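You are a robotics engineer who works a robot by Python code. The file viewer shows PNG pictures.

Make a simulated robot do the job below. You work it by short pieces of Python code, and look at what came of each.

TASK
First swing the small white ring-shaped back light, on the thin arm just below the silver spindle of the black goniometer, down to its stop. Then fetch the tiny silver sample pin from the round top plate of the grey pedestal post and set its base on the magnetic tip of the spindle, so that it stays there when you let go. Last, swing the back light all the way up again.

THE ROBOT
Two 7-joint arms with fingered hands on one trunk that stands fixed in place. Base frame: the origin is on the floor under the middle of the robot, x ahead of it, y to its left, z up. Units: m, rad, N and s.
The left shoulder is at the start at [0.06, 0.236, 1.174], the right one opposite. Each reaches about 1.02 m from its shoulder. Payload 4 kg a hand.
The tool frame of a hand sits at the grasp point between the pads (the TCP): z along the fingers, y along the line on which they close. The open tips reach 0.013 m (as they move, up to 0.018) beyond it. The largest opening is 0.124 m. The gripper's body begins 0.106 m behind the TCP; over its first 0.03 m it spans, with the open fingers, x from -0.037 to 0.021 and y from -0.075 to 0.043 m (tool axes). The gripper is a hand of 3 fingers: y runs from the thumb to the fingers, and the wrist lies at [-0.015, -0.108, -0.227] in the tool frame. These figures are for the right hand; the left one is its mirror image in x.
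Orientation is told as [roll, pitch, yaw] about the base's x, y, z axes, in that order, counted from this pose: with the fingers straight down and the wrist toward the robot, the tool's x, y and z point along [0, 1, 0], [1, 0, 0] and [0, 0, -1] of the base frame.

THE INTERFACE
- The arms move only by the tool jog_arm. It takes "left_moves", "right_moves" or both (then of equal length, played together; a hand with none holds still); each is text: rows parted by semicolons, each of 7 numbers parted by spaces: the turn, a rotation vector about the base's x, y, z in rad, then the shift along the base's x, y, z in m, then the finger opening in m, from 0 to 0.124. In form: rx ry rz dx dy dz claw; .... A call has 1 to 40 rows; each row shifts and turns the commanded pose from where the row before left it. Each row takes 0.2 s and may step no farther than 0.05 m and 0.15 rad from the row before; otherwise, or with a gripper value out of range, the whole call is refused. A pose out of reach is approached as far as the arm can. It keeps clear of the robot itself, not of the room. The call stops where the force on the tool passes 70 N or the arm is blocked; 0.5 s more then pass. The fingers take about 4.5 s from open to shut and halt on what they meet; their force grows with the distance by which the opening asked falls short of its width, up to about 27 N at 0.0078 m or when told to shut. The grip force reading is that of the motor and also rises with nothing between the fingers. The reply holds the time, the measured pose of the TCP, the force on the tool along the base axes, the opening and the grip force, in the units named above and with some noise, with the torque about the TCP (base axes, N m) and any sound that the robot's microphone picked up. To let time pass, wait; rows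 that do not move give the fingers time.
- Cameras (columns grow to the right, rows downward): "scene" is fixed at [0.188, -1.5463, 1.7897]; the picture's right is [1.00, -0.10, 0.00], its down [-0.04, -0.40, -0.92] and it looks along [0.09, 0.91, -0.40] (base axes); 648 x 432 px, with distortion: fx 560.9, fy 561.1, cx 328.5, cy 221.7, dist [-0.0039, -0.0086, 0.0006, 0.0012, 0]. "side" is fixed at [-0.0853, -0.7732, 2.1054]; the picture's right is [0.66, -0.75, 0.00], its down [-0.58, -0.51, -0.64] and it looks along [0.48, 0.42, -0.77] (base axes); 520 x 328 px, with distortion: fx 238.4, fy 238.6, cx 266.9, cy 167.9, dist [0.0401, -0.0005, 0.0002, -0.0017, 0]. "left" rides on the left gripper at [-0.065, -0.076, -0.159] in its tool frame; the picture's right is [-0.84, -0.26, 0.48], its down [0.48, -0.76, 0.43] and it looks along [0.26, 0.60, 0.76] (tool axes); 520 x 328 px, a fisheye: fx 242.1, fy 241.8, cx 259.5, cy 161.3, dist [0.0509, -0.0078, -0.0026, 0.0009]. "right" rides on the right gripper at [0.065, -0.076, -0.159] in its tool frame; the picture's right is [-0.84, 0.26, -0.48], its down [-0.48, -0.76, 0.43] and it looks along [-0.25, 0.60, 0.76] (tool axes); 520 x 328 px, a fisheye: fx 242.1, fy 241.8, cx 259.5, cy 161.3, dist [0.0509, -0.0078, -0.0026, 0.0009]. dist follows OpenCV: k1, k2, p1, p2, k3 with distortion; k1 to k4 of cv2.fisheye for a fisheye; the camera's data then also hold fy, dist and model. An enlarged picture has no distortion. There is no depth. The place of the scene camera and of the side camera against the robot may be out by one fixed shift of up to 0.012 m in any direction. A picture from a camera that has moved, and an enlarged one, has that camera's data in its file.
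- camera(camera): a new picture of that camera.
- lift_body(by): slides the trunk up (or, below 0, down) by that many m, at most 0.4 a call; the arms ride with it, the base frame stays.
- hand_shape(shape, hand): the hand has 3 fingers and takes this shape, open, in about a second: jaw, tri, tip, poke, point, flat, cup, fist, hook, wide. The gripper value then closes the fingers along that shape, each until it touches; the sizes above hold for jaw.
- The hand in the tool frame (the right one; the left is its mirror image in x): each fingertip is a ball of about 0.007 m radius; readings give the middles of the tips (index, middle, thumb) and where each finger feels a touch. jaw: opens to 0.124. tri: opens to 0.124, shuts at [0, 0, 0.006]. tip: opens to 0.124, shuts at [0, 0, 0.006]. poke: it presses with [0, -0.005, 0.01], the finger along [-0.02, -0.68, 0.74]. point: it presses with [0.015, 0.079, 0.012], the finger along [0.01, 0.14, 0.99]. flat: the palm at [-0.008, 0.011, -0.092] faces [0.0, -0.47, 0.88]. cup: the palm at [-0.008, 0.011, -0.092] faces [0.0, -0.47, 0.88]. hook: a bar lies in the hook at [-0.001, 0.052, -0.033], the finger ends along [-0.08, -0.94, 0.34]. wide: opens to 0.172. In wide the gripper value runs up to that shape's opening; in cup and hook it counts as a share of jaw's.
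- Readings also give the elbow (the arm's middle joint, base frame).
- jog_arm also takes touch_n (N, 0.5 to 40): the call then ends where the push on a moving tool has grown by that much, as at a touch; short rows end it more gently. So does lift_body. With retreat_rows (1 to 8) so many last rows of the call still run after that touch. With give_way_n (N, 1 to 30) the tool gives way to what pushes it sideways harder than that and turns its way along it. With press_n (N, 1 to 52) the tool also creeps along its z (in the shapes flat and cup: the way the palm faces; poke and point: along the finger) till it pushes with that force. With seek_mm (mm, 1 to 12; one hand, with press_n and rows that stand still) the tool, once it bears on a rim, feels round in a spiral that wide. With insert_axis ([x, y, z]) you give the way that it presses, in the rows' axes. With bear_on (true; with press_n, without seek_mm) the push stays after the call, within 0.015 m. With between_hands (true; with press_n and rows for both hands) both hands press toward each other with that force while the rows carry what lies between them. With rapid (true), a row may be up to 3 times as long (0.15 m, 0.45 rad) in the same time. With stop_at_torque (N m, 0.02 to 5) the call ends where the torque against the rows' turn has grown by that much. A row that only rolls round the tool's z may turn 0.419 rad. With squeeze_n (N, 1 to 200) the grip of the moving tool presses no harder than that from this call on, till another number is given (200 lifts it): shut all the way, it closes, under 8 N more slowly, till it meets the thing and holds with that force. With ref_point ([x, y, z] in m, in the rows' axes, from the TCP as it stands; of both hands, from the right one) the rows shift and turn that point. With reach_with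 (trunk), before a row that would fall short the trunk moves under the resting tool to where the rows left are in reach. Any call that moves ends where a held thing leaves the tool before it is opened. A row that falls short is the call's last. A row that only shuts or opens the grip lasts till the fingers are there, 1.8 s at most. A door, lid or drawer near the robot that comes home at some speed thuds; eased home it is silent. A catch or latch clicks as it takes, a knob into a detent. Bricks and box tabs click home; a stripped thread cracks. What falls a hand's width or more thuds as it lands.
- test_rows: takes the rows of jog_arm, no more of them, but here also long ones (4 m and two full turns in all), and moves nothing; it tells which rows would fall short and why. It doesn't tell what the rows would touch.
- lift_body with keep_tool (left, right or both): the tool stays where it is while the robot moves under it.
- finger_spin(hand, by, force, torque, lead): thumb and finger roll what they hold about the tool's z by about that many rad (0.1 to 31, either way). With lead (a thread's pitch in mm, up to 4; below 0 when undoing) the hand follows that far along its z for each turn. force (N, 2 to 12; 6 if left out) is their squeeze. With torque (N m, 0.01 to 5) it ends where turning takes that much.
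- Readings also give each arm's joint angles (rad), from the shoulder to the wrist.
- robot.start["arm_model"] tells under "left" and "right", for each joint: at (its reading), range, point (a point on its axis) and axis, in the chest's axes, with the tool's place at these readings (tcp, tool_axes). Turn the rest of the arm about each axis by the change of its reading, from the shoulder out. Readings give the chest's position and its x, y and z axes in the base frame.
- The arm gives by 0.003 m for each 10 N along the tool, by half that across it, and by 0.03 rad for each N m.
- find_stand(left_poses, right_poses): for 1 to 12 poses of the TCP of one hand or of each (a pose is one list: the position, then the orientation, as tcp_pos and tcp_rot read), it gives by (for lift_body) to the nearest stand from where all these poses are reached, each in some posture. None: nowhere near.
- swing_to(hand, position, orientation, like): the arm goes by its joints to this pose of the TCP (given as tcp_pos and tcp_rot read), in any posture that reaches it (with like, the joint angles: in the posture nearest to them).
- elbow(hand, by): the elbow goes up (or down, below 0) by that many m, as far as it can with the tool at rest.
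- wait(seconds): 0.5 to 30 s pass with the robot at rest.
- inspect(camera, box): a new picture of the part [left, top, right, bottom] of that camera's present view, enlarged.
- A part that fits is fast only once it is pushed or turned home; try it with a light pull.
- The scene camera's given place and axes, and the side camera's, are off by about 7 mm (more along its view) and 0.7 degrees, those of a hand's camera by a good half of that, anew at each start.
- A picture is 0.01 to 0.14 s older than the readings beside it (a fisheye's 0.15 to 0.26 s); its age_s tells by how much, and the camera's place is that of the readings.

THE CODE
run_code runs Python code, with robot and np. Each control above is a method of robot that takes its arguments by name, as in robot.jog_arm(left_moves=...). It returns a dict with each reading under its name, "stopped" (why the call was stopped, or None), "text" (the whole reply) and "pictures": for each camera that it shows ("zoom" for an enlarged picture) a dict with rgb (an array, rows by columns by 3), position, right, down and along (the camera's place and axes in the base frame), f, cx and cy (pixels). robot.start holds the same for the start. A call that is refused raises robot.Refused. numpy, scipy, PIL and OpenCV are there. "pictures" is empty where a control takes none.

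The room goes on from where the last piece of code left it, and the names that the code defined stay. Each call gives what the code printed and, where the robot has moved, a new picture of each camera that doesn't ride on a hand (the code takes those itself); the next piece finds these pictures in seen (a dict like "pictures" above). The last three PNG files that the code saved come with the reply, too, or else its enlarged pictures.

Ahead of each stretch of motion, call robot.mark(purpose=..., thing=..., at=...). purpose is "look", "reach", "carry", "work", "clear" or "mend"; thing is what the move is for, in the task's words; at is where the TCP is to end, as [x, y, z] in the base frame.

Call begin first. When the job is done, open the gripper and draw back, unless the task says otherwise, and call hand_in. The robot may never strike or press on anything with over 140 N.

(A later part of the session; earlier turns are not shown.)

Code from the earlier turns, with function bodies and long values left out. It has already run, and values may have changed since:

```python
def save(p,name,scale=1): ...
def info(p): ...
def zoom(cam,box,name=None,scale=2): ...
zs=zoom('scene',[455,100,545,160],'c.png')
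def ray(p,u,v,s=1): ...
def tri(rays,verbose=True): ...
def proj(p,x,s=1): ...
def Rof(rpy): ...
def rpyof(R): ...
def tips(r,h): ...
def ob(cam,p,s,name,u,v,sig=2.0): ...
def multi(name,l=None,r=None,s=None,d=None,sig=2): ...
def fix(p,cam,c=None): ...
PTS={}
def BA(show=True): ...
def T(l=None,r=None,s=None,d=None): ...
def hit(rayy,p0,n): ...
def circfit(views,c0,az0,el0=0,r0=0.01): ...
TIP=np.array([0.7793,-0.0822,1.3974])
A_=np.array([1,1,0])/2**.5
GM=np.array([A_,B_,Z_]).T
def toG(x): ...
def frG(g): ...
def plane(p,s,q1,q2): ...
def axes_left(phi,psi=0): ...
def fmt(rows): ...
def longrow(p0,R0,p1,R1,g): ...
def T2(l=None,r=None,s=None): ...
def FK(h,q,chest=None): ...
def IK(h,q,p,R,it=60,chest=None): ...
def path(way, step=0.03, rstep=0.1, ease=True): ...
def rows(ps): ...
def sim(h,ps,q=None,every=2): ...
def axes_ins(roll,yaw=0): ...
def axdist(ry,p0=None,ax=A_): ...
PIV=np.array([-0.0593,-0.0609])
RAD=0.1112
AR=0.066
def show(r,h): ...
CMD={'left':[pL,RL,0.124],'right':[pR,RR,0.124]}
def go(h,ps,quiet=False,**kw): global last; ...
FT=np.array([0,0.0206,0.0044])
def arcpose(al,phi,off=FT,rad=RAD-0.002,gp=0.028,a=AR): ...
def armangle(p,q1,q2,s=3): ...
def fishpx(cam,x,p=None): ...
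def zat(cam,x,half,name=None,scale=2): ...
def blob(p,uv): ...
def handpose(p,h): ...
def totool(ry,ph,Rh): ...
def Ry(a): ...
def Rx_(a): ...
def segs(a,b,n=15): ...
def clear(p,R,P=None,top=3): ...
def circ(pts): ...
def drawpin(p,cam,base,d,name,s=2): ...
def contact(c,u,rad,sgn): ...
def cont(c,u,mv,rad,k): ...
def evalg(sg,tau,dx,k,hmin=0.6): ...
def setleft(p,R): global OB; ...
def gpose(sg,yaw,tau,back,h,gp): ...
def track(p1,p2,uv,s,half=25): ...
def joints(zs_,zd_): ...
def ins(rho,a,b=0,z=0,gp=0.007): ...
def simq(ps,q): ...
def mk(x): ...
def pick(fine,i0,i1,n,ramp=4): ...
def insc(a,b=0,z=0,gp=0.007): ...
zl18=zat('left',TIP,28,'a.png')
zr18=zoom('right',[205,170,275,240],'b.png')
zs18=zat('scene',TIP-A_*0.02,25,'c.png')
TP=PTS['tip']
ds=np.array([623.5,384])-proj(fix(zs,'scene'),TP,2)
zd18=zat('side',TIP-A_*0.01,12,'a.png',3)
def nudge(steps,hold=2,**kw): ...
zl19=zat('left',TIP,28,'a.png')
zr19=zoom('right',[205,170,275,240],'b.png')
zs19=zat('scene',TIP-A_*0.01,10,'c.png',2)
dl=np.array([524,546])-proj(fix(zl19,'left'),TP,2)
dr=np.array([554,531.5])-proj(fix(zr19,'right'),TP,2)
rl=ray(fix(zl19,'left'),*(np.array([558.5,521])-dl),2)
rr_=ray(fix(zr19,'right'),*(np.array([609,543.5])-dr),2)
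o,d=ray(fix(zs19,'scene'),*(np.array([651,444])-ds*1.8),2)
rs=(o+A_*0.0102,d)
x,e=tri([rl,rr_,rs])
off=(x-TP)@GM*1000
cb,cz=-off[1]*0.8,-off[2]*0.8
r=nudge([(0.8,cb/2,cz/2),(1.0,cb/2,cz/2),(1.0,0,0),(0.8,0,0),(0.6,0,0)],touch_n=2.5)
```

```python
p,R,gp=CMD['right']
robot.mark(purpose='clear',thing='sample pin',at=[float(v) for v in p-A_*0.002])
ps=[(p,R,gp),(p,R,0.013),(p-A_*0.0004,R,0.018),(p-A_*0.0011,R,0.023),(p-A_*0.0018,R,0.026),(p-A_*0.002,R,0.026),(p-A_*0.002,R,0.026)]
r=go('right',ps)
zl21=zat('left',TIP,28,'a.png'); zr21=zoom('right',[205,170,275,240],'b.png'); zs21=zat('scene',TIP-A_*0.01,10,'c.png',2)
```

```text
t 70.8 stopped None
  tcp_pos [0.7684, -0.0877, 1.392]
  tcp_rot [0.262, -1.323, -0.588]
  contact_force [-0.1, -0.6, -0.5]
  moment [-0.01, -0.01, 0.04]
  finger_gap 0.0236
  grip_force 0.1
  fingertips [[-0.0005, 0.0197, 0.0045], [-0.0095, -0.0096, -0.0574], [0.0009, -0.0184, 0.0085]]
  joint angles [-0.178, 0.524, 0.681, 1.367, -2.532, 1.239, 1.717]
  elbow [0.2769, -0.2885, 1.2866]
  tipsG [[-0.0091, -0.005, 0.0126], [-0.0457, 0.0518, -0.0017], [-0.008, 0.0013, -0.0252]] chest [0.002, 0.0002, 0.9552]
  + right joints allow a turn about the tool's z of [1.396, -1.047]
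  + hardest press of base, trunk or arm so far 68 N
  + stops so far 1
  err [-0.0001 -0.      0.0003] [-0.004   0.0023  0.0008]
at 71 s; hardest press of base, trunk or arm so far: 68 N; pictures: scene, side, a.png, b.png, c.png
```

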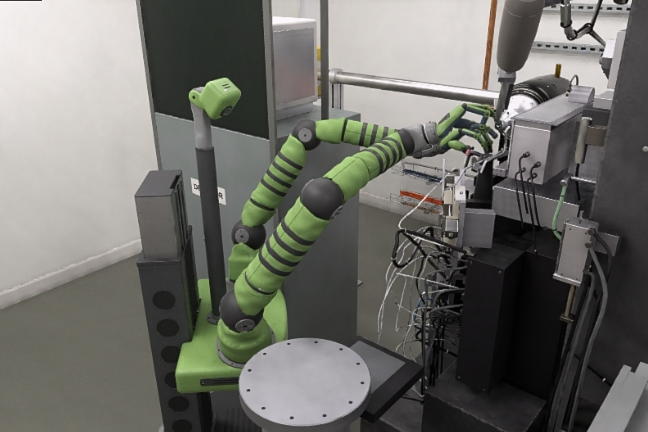

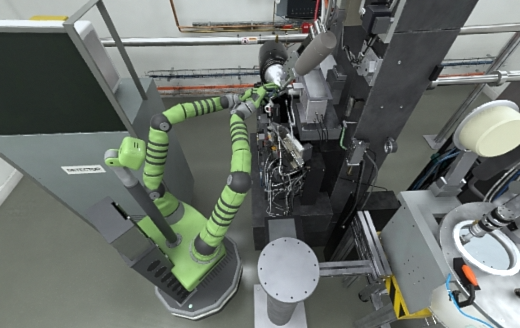

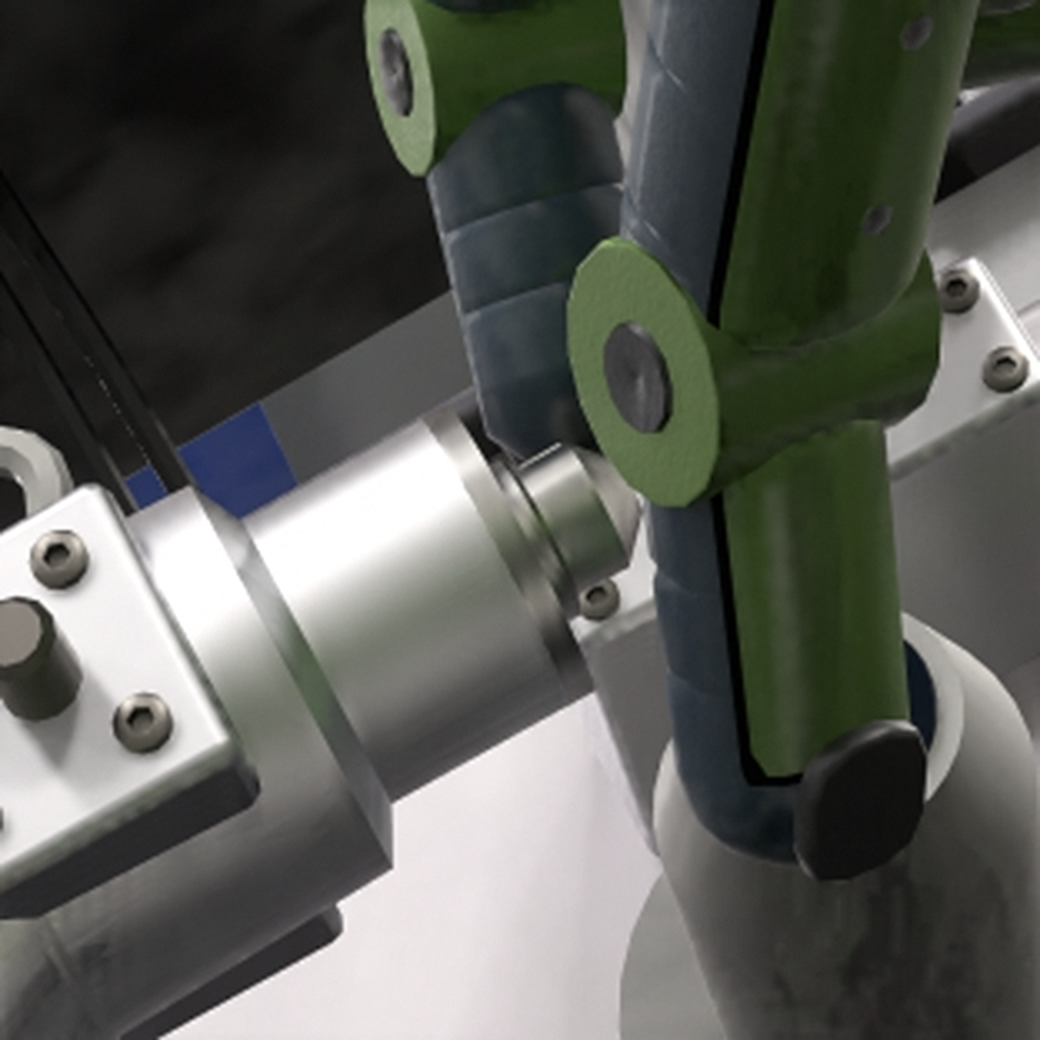

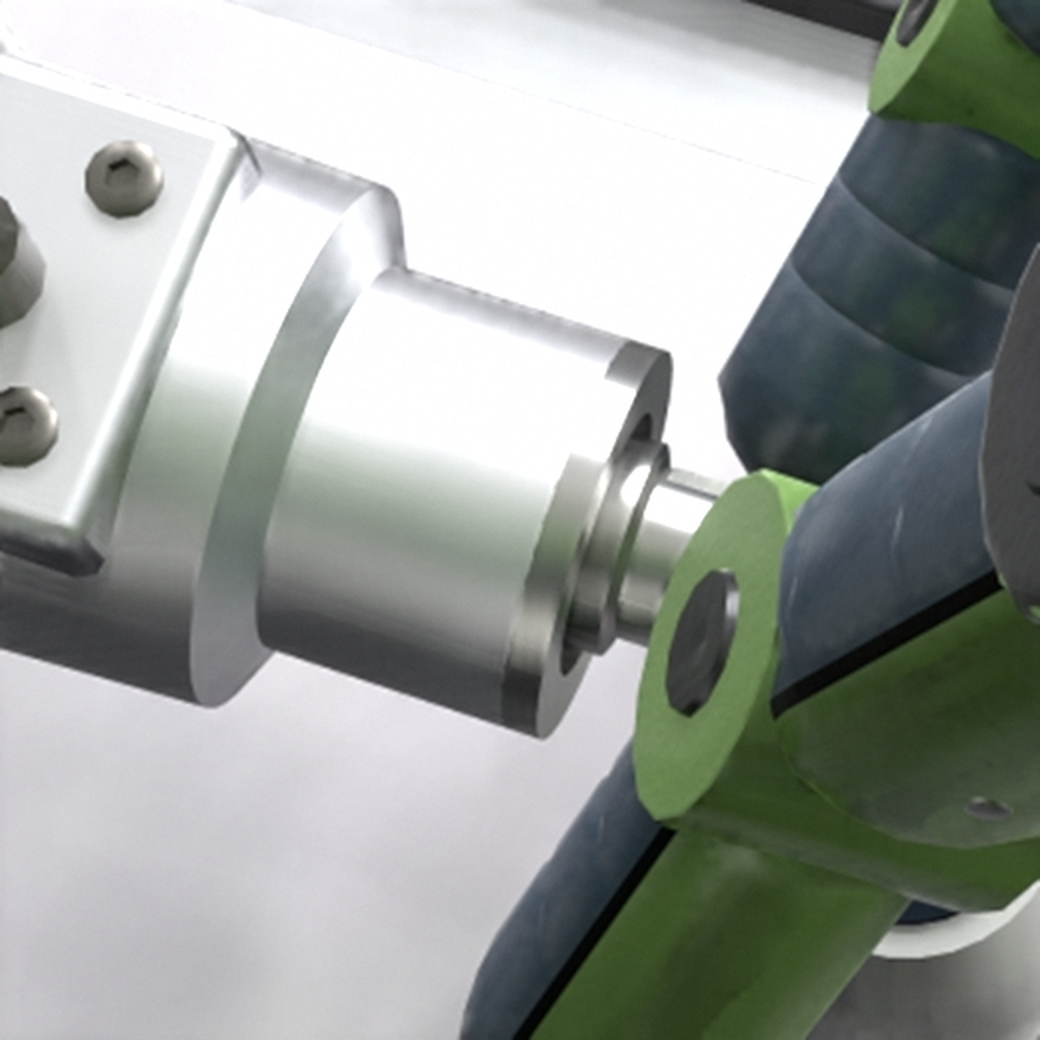

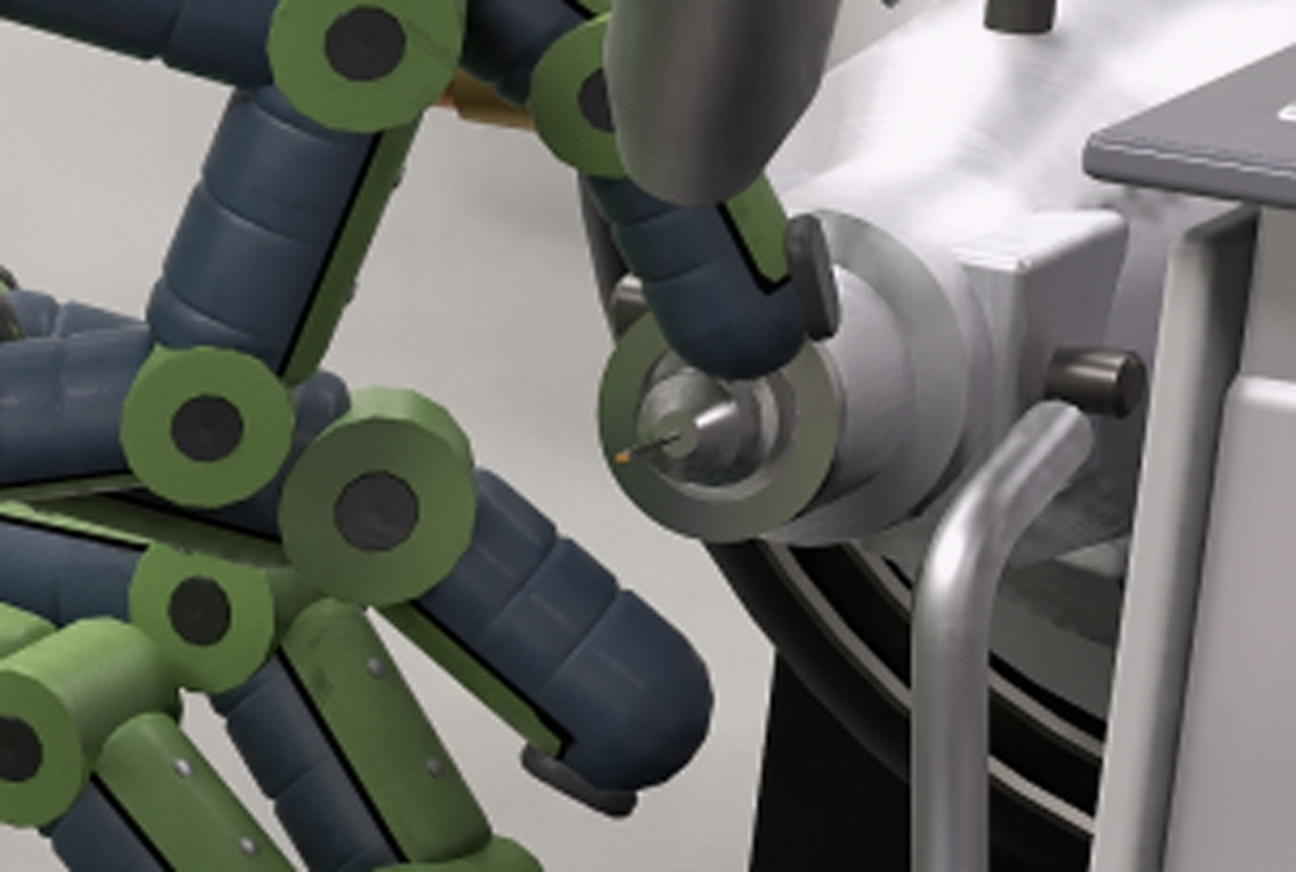

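```python
p,R,gp=CMD['right']
way=[(p,R,gp)]+[(p+GM@(np.array(s)*0.001),R,g_) for s,g_ in [((-0.3,2,3.3),0.026),((-2,13,6.5),0.026),((-10,40,10),0.03),((-60,100,20),0.06),((-140,130,30),0.09)]]
fine=path(way,step=0.0005,ease=False); w=np.r_[0.1,0.15,0.25,0.4,0.55,0.7,0.85,np.ones(8),0.7,0.35]
psR=[fine[int(round((len(fine)-1)*s))] for s in np.r_[0,np.cumsum(w)]/w.sum()]
print(np.round([(q_[0]-p)@GM*1000 for q_ in psR],1).tolist()); sim('right',psR,every=6)
print(min([c for c in clear(p_,R_,None,9) if c[2]!='spindle'][0] for p_,R_,_ in psR))
TH=np.array([-0.0005,-0.0223,0.0083]); IPL=np.array([-0.004,-0.0095,-0.0178])
pl,Rl,_=CMD['left']; print('thumb',toG(pl+Rl@TH),'IP',toG(pl+Rl@IPL),'fingers',toG(pl+Rl@FT))
def rod(th): th=np.radians(th); return np.array([AR,PIV[0]+RAD*np.cos(th),PIV[1]+0.0004-RAD*np.sin(th)])
print(rod(30.6),rod(0))
zl22=zoom('left',[230,170,310,260],'a.png'); zr22=zat('right',frG(rod(30.6)),45,'b.png')
```

```text
[[0.0, 0.0, 0.0], [-0.1, 0.7, 1.4], [-0.4, 2.4, 3.7], [-0.8, 5.7, 5.5], [-2.0, 13.0, 6.5], [-4.1, 22.7, 7.4], [-7.7, 34.3, 9.1], [-13.3, 47.1, 11.1], [-22.2, 62.0, 13.5], [-32.7, 75.6, 15.6], [-45.1, 88.3, 17.8], [-58.9, 99.3, 19.8], [-73.8, 108.1, 21.9], [-89.2, 115.0, 23.9], [-105.6, 120.7, 25.9], [-122.4, 125.5, 27.9], [-134.1, 128.5, 29.3], [-140.0, 130.0, 30.0]]
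0 [-0.18  0.53  0.68  1.37 -2.54  1.24  1.73] elb [ 0.28  -0.287  1.286] wr [ 0.533 -0.018  1.34 ] 0.0
6 [-0.21  0.5   0.7   1.41 -2.51  1.3   1.7 ] elb [ 0.268 -0.284  1.294] wr [0.503 0.001 1.349] 0.0
12 [-0.22  0.32  0.75  1.63 -2.39  1.41  1.7 ] elb [ 0.203 -0.306  1.322] wr [0.404 0.006 1.362] 0.0
17 [-0.16  0.12  0.78  1.79 -2.27  1.39  1.74] elb [ 0.131 -0.332  1.337] wr [ 0.342 -0.025  1.37 ] 0.0
(0.0149, 'm2', 'nozzle')
thumb [ 0.0656  0.0576 -0.1361] IP [ 0.0642  0.0784 -0.1155] fingers [ 0.065   0.0473 -0.0942]
[ 0.066   0.0364 -0.1171] [ 0.066   0.0519 -0.0605]
at 71 s; hardest press of base, trunk or arm so far: 68 N; pictures: a.png, b.png
```

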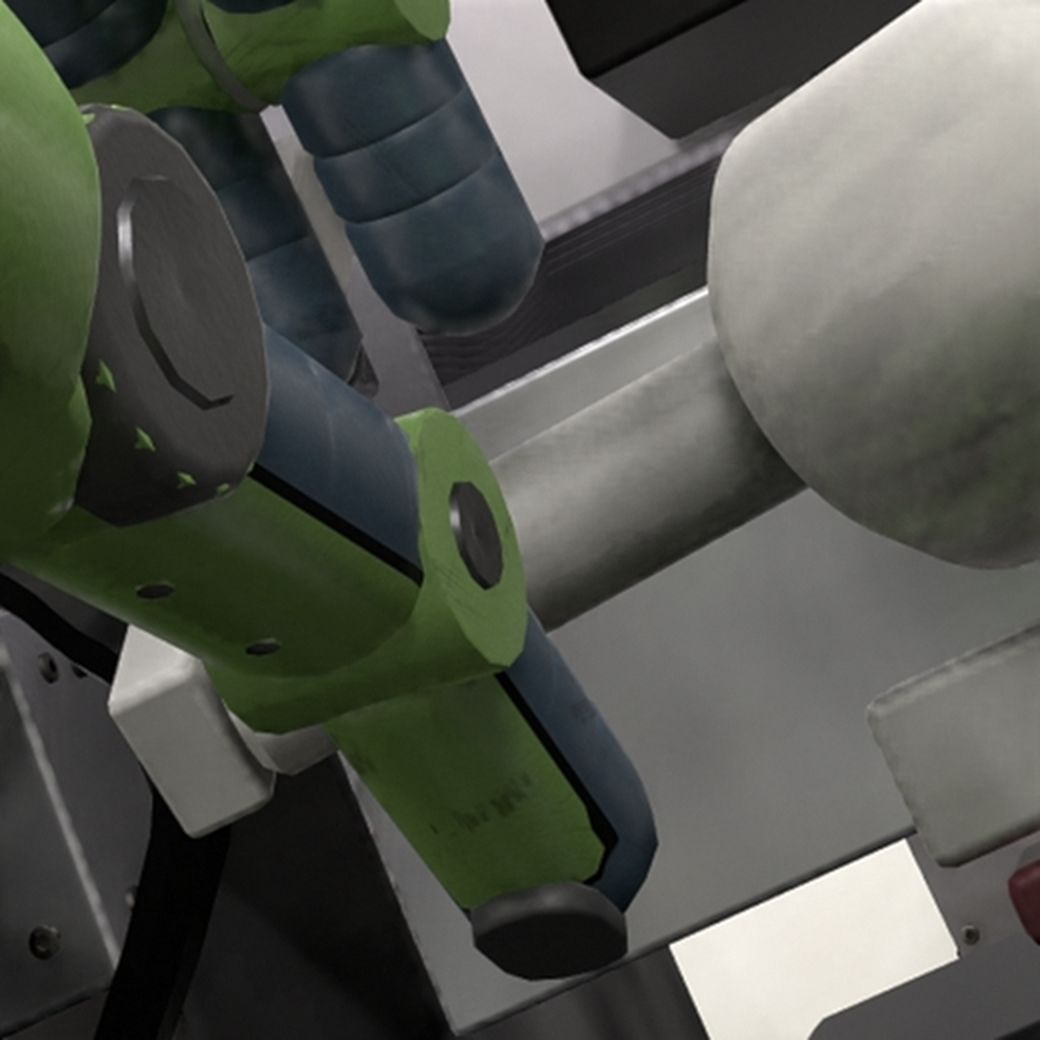

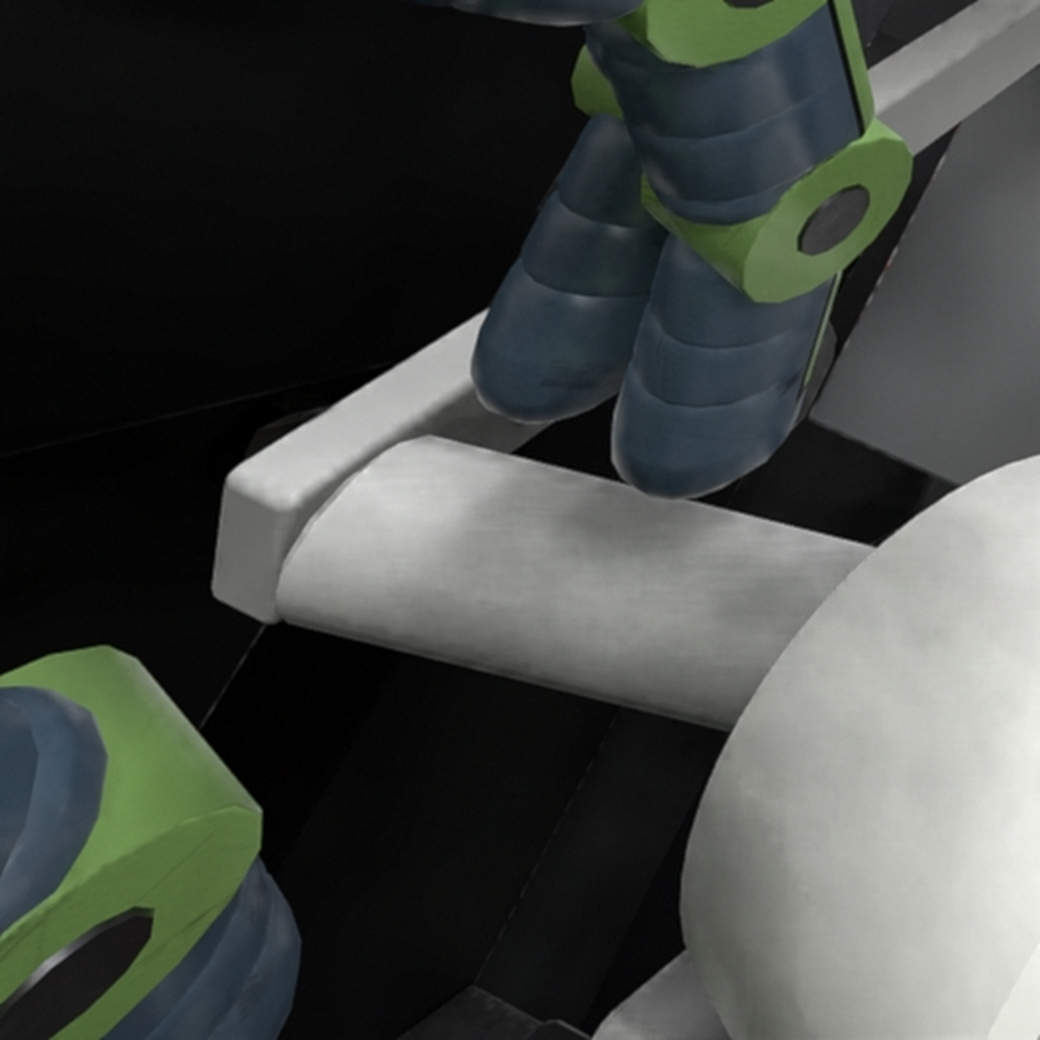

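```python
robot.mark(purpose='clear',thing='sample pin',at=[float(v) for v in psR[-1][0]])
r=go('right',psR)
zl23=zat('left',TIP,28);drawpin(zl23,'left',TP+A_*0.0022,-A_,'a.png'); zs23=zat('scene',TIP-A_*0.01,10,'b.png',2); zr23=zat('right',TIP,25,'c.png')
TH=np.array([-0.0003,-0.0253,0.0078]); Ru=axes_left(np.radians(10),np.radians(-4))
def up(th,ex=(0,0,0)): return (frG(rod(th)+[0,-0.0014,-0.0182]+np.array(ex))-Ru@TH,Ru,0.034)
psE=path([tuple(CMD['left']),up(30.6,(0,-0.0008,-0.004))],step=0.006,rstep=0.04)
psU=[psE[-1]]+[up(t) for t in np.arange(30,4,-2.5)]
q=sim('left',psE,every=9);q=sim('left',psU+[up(0)],q,every=6)
pe=up(0)[0]
for s in [(-0.0,0.09,-0.01),(0.02,0.10,-0.01),(-0.03,0.09,-0.01)]:
    print(s);sim('left',path([up(0),(pe+GM@s,Ru,0.034)],step=0.02),q,every=3)
```

```text
t 74.7 stopped None
  tcp_pos [0.5778, -0.0961, 1.422]
  tcp_rot [0.262, -1.323, -0.588]
  contact_force [0.5, 1.1, -0.7]
  moment [0.05, -0.01, 0.0]
  finger_gap 0.0909
  grip_force 0.1
  fingertips [[-0.0002, 0.051, 0.0048], [-0.0077, -0.0077, -0.0581], [0.0005, -0.0538, 0.0039]]
  joint angles [-0.197, 0.115, 0.744, 1.785, -2.267, 1.375, 1.735]
  elbow [0.1278, -0.3347, 1.3366]
  tipsG [[-0.1479, 0.1161, 0.0729], [-0.185, 0.1815, 0.0304], [-0.1527, 0.1424, -0.0284]] chest [0.0015, 0.0002, 0.9552]
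  + right joints allow a turn about the tool's z of [1.745, -1.047]
  + hardest press of base, trunk or arm so far 68 N
  + stops so far 1
  err [ 0.0002 -0.0014  0.0003] [-0.004   0.0023  0.0008]
0 [-0.35  0.5  -0.2   1.33  1.97  0.82 -2.18] elb [0.275 0.284 1.289] wr [0.64  0.209 1.257] 0.0
7 [-0.33  0.57 -0.16  1.35  2.22  0.92 -2.42] elb [0.295 0.274 1.277] wr [0.652 0.184 1.218] 0.0
0 [-0.33  0.57 -0.16  1.35  2.22  0.92 -2.42] elb [0.295 0.274 1.277] wr [0.652 0.184 1.218] 0.0
6 [-0.34  0.53 -0.16  1.33  2.18  0.89 -2.36] elb [0.283 0.279 1.284] wr [0.645 0.192 1.245] 0.0
12 [-0.35  0.51 -0.16  1.27  2.13  0.84 -2.29] elb [0.277 0.28  1.288] wr [0.641 0.195 1.278] 0.0
(-0.0, 0.09, -0.01)
0 [-0.35  0.51 -0.16  1.27  2.13  0.84 -2.29] elb [0.277 0.28  1.288] wr [0.641 0.195 1.278] 0.0
3 [-0.34  0.43 -0.17  1.4   2.13  0.88 -2.31] elb [0.251 0.299 1.301] wr [0.615 0.221 1.274] 0.0
6 [-0.31  0.32 -0.18  1.54  2.12  0.93 -2.32] elb [0.217 0.321 1.313] wr [0.582 0.255 1.269] 0.0
7 [-0.31  0.31 -0.19  1.55  2.11  0.94 -2.32] elb [0.212 0.324 1.315] wr [0.577 0.259 1.268] 0.0
(0.02, 0.1, -0.01)
0 [-0.35  0.51 -0.16  1.27  2.13  0.84 -2.29] elb [0.277 0.28  1.288] wr [0.641 0.195 1.278] 0.0
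3 [-0.33  0.44 -0.17  1.37  2.12  0.88 -2.29] elb [0.256 0.297 1.298] wr [0.622 0.224 1.275] 0.0
6 [-0.29  0.35 -0.19  1.49  2.09  0.94 -2.28] elb [0.227 0.32  1.309] wr [0.594 0.266 1.27 ] 0.0
8 [-0.28  0.32 -0.2   1.52  2.08  0.97 -2.28] elb [0.216 0.327 1.312] wr [0.584 0.28  1.268] 0.0
(-0.03, 0.09, -0.01)
0 [-0.35  0.51 -0.16  1.27  2.13  0.84 -2.29] elb [0.277 0.28  1.288] wr [0.641 0.195 1.278] 0.0
3 [-0.35  0.41 -0.16  1.43  2.15  0.87 -2.34] elb [0.245 0.299 1.305] wr [0.607 0.212 1.274] 0.0
6 [-0.35  0.28 -0.17  1.61  2.16  0.91 -2.39] elb [0.202 0.322 1.319] wr [0.562 0.235 1.269] 0.0
7 [-0.35  0.27 -0.17  1.63  2.16  0.91 -2.39] elb [0.196 0.324 1.321] wr [0.556 0.238 1.268] 0.0
at 75 s; hardest press of base, trunk or arm so far: 68 N; pictures: scene, side, a.png, b.png, c.png
```

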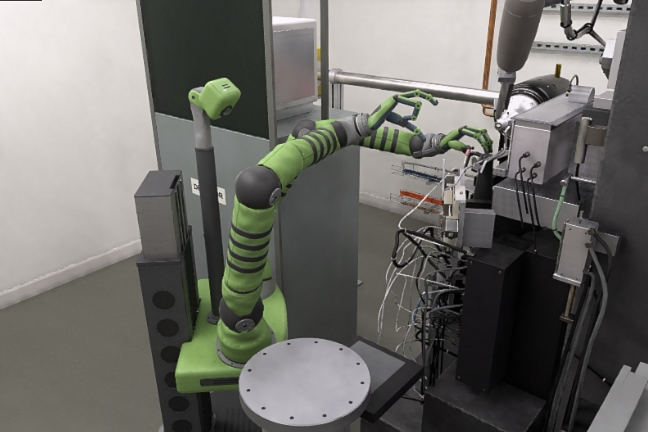

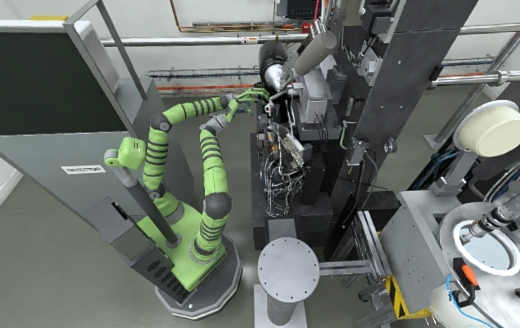

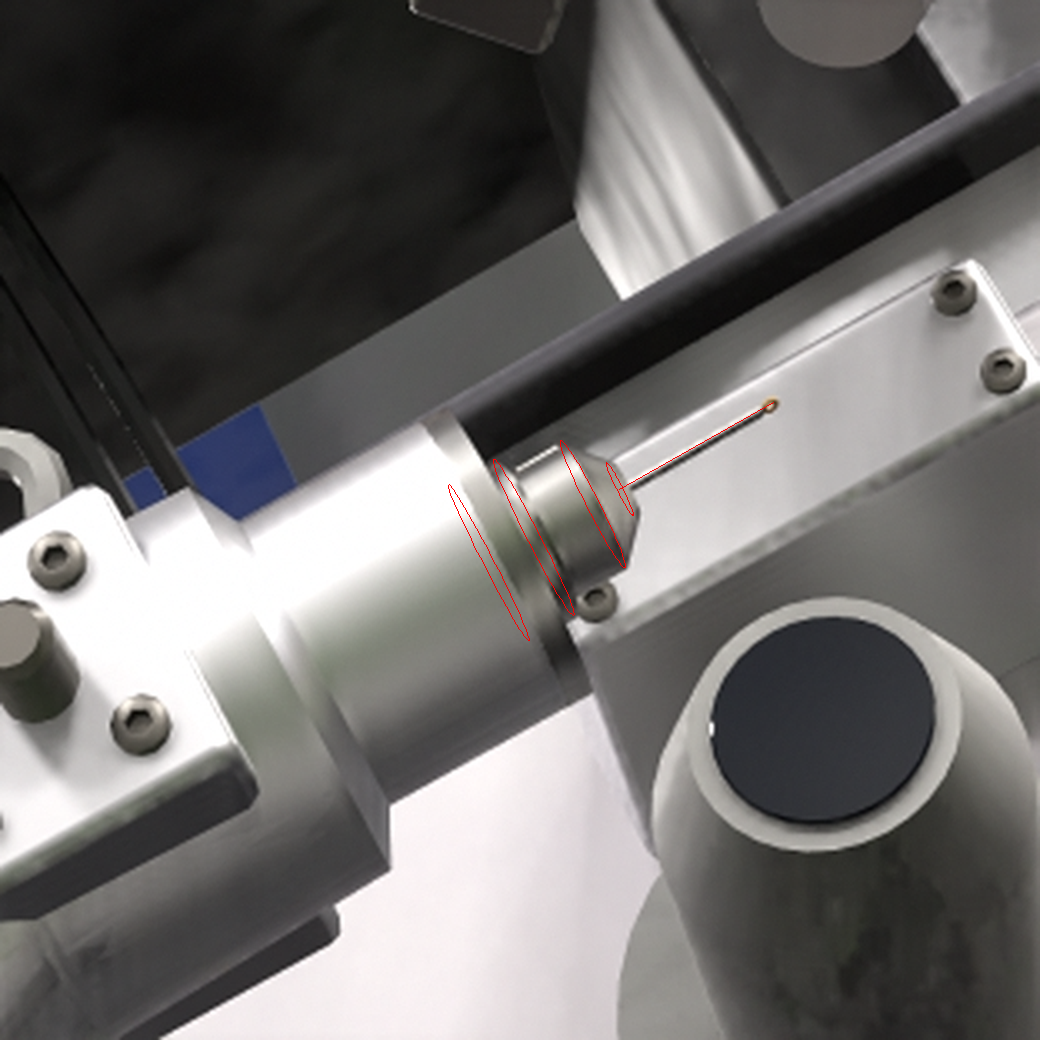

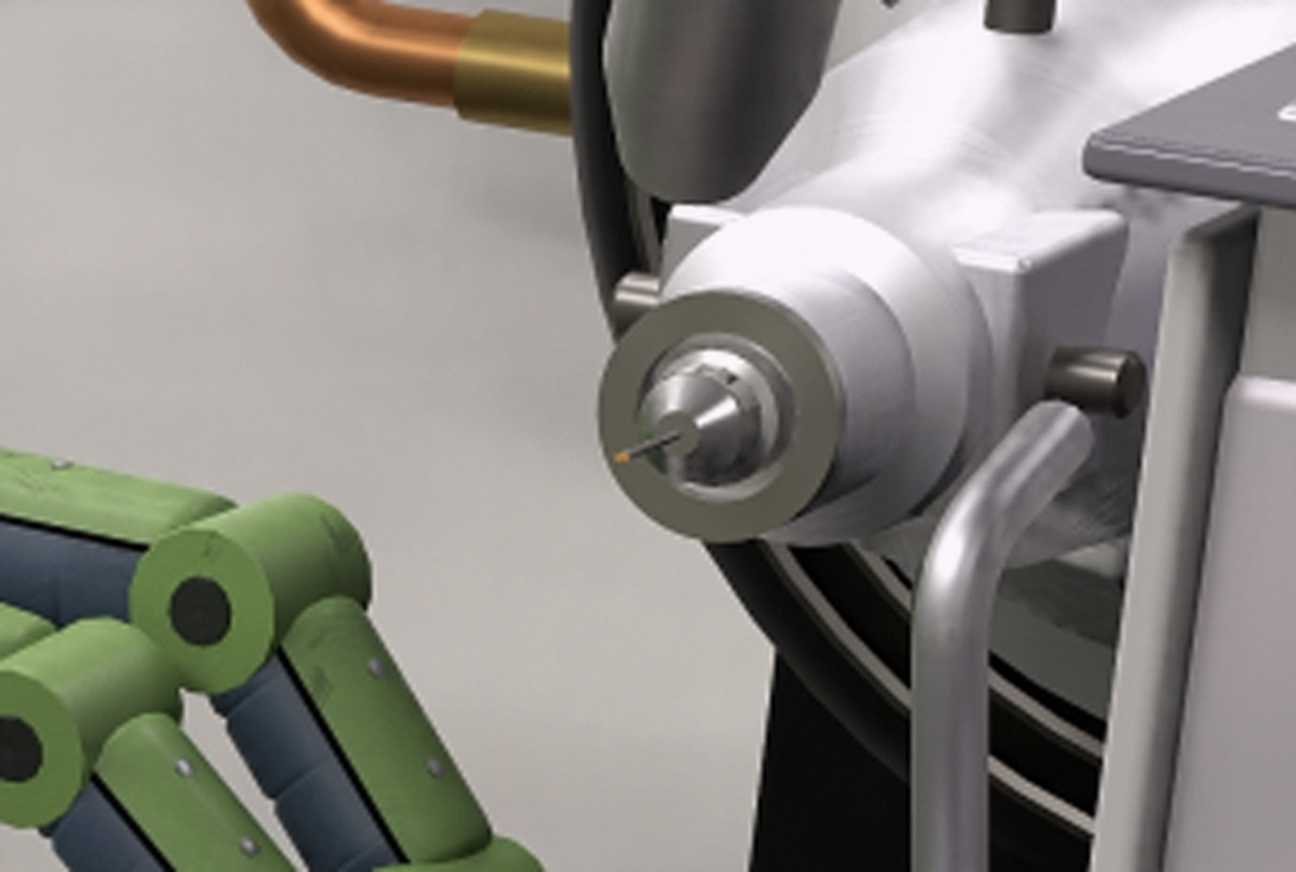

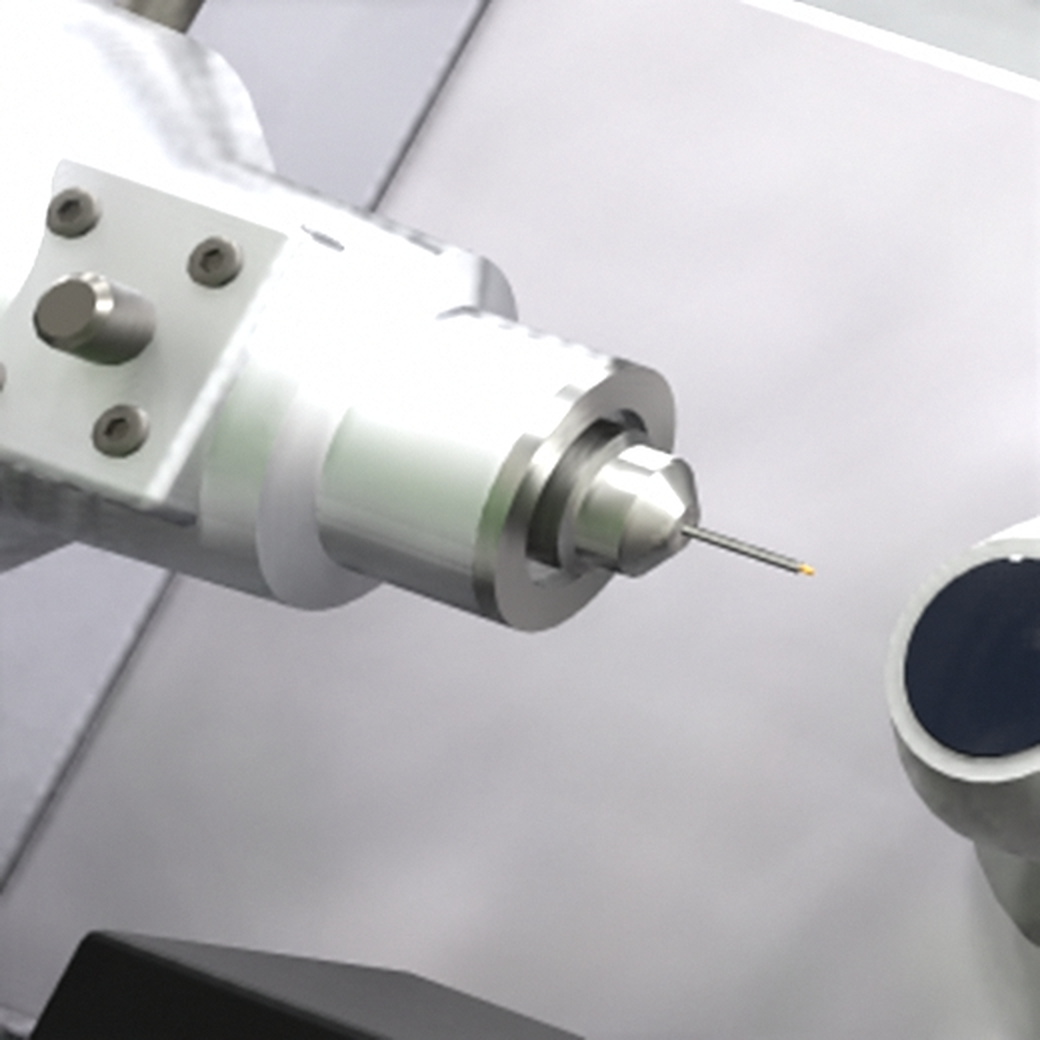

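```python
robot.mark(purpose='work',thing='back light',at=[float(v) for v in up(0)[0]])
r=go('left',psE+psU[1:],touch_n=5)
zd24=zoom('side',[255,70,305,115],'a.png',3); zr24=zat('right',frG(rod(5)),50,'b.png'); zs24=zoom('scene',[455,100,545,160],'c.png')
```

```text
t: 78.2
left_tcp_pos: [0.7909, 0.0006, 1.3068]
left_tcp_rot: [-0.023, -1.384, -0.833]
left_contact_force: [-4.9, 2.6, -2.4]
left_moment: [0.05, 0.09, -0.02]
left_finger_gap: 0.0328
left_grip_force: 0.1
left_shape: jaw
left_fingertips: [[-0.0076, 0.0226, 0.0049], [0.0091, 0.0235, 0.0044], [0.0007, -0.0241, 0.0087]]
left_touch: [-, -, [0.0009, -0.0177, 0.0085]]
left_joint angles: [-0.337, 0.52, -0.1
t 78.2 stopped stopped in row 15 (left hand): the force on the tool changed by as much as was asked; the commanded pose now lies on the row's line, as far along as the tool got
  tcp_pos [0.7909, 0.0006, 1.3068]
  tcp_rot [-0.023, -1.384, -0.833]
  contact_force [-4.9, 2.6, -2.4]
  moment [0.05, 0.09, -0.02]
  finger_gap 0.0328
  grip_force 0.1
  fingertips [[-0.0076, 0.0226, 0.0049], [0.0091, 0.0235, 0.0044], [0.0007, -0.0241, 0.0087]]
  joint angles [-0.337, 0.52, -0.159, 1.344, 2.166, 0.883, -2.353]
  elbow [0.2801, 0.2833, 1.2848]
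  tipsG [[0.0586, 0.0419, -0.0693], [0.0753, 0.041, -0.0684], [0.0671, 0.0462, -0.1159]] chest [0.0013, 0.0004, 0.9553]
  + left_touch [None, None, [0.0009, -0.0177, 0.0085]]
  + left joints allow a turn about the tool's z of [1.396, -0.698]
  + hardest press of base, trunk or arm so far 68 N
  + stops so far 1
  + stopped in row 15 (left hand) the force on the tool changed by as much as was asked; the commanded pose now lies on the row's line, as far along as the tool got
  err [ 0.0023 -0.002  -0.0285] [ 0.0064  0.0112 -0.0004]
at 78 s; hardest press of base, trunk or arm so far: 68 N; pictures: scene, side, a.png, b.png, c.png
```

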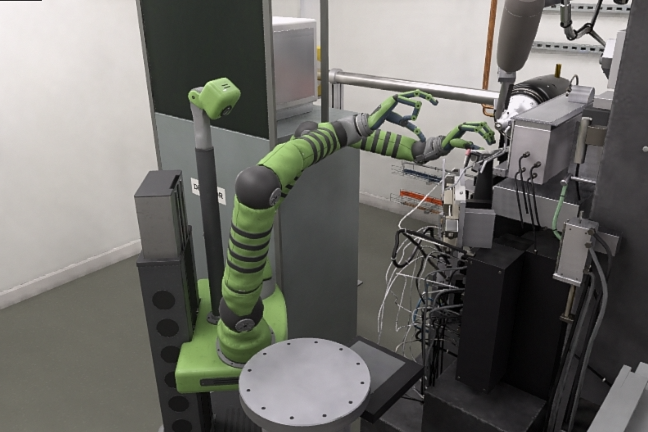

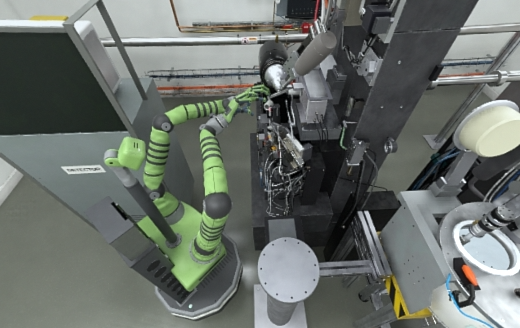

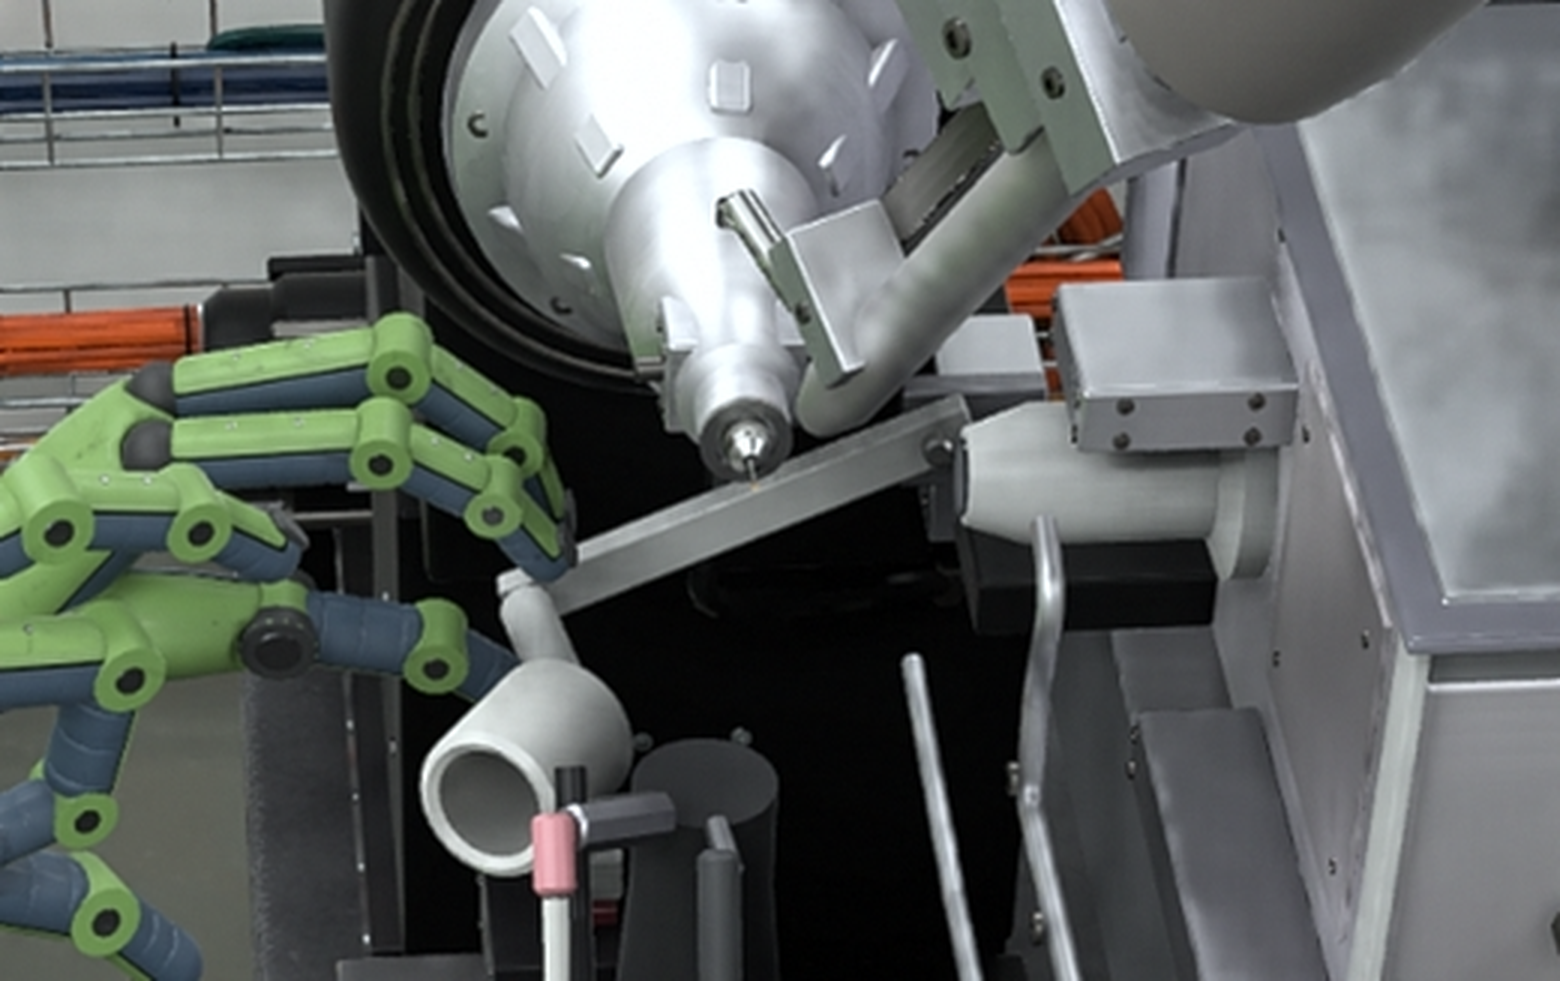

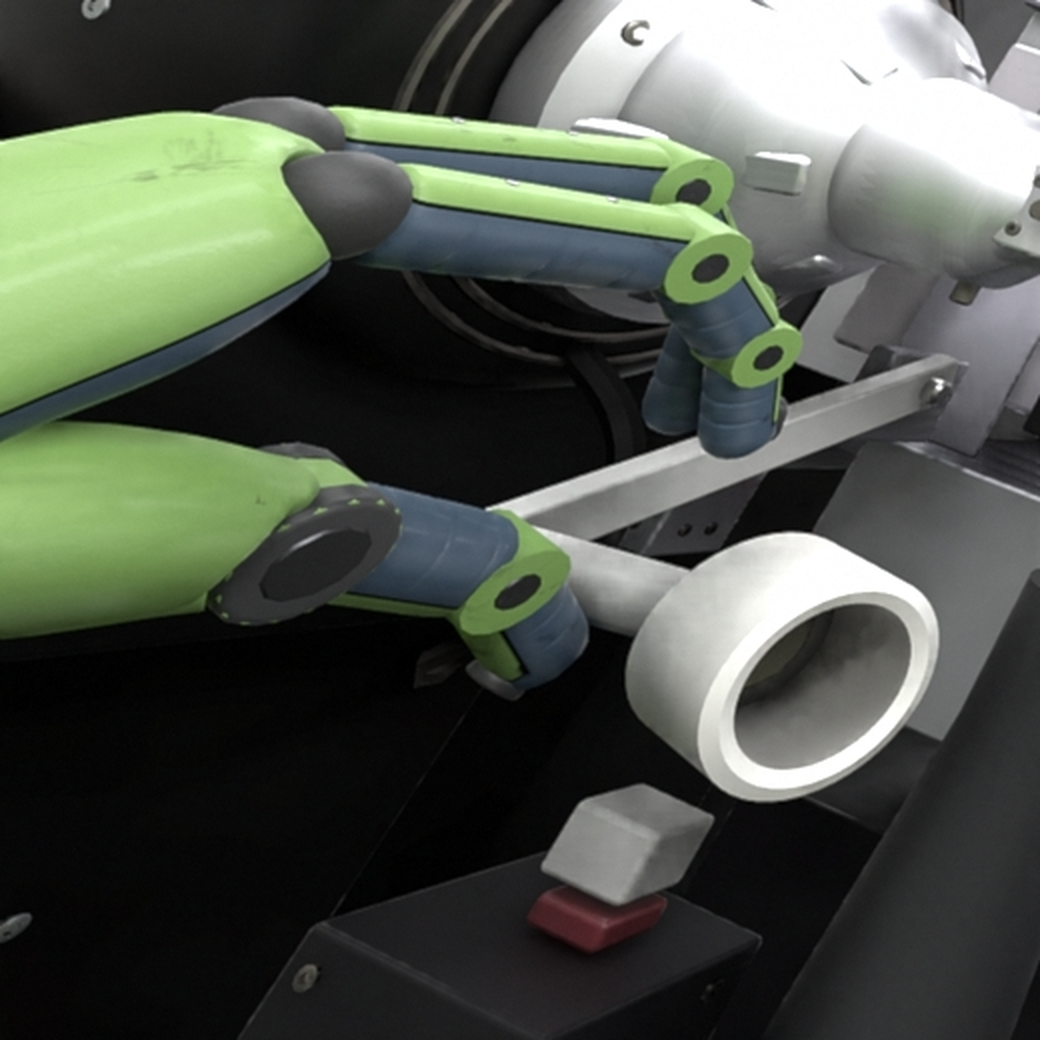

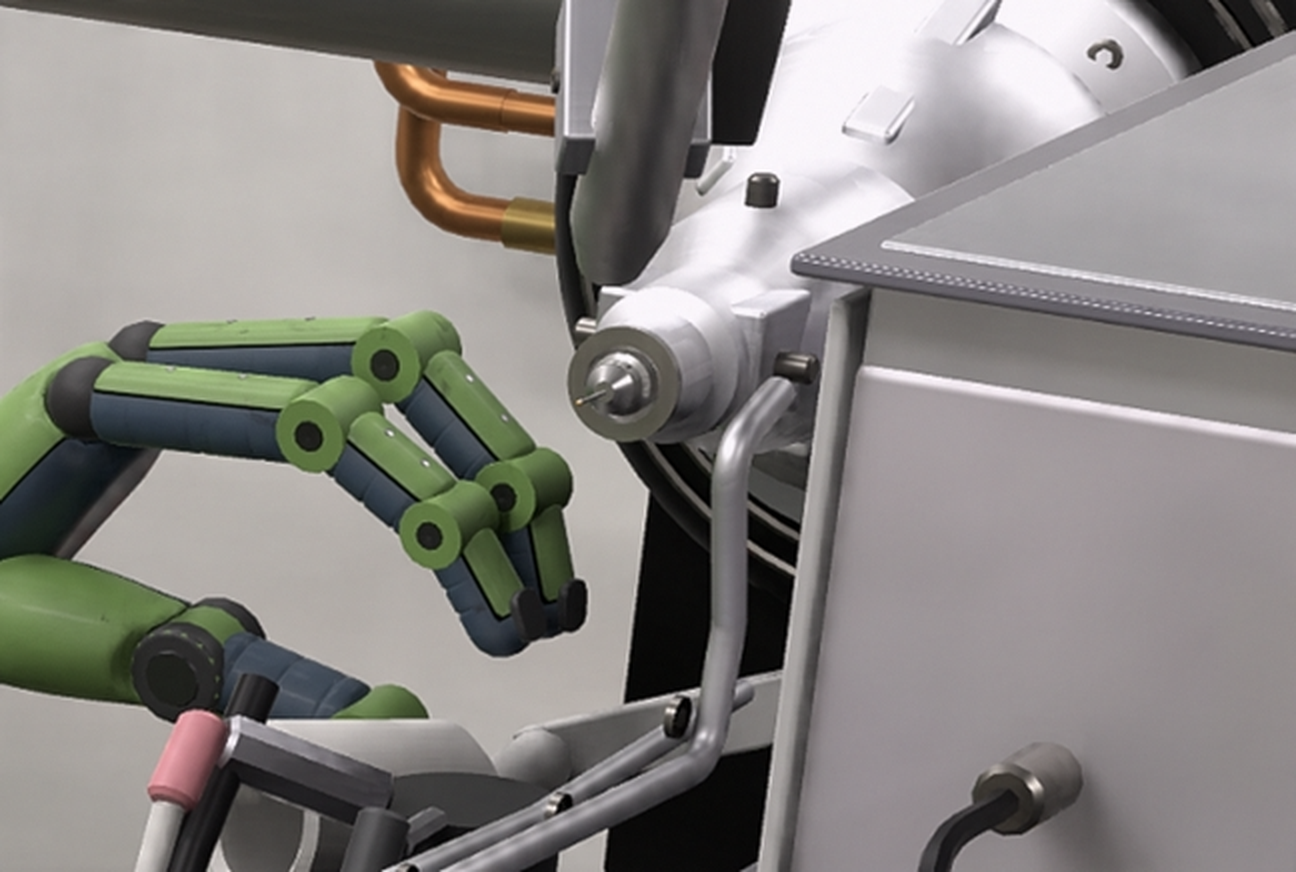

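```python
zs=zoom('scene',[455,100,545,160],'a.png',2)
zd=zoom('side',[255,70,305,115],'b.png',3)
r=robot.camera(camera='left'); save(r['pictures']['left'],'c.png',2)
print(r['text'][:600])
```

```text
taken
at 78 s; hardest press of base, trunk or arm so far: 68 N; pictures: a.png, b.png, c.png
```

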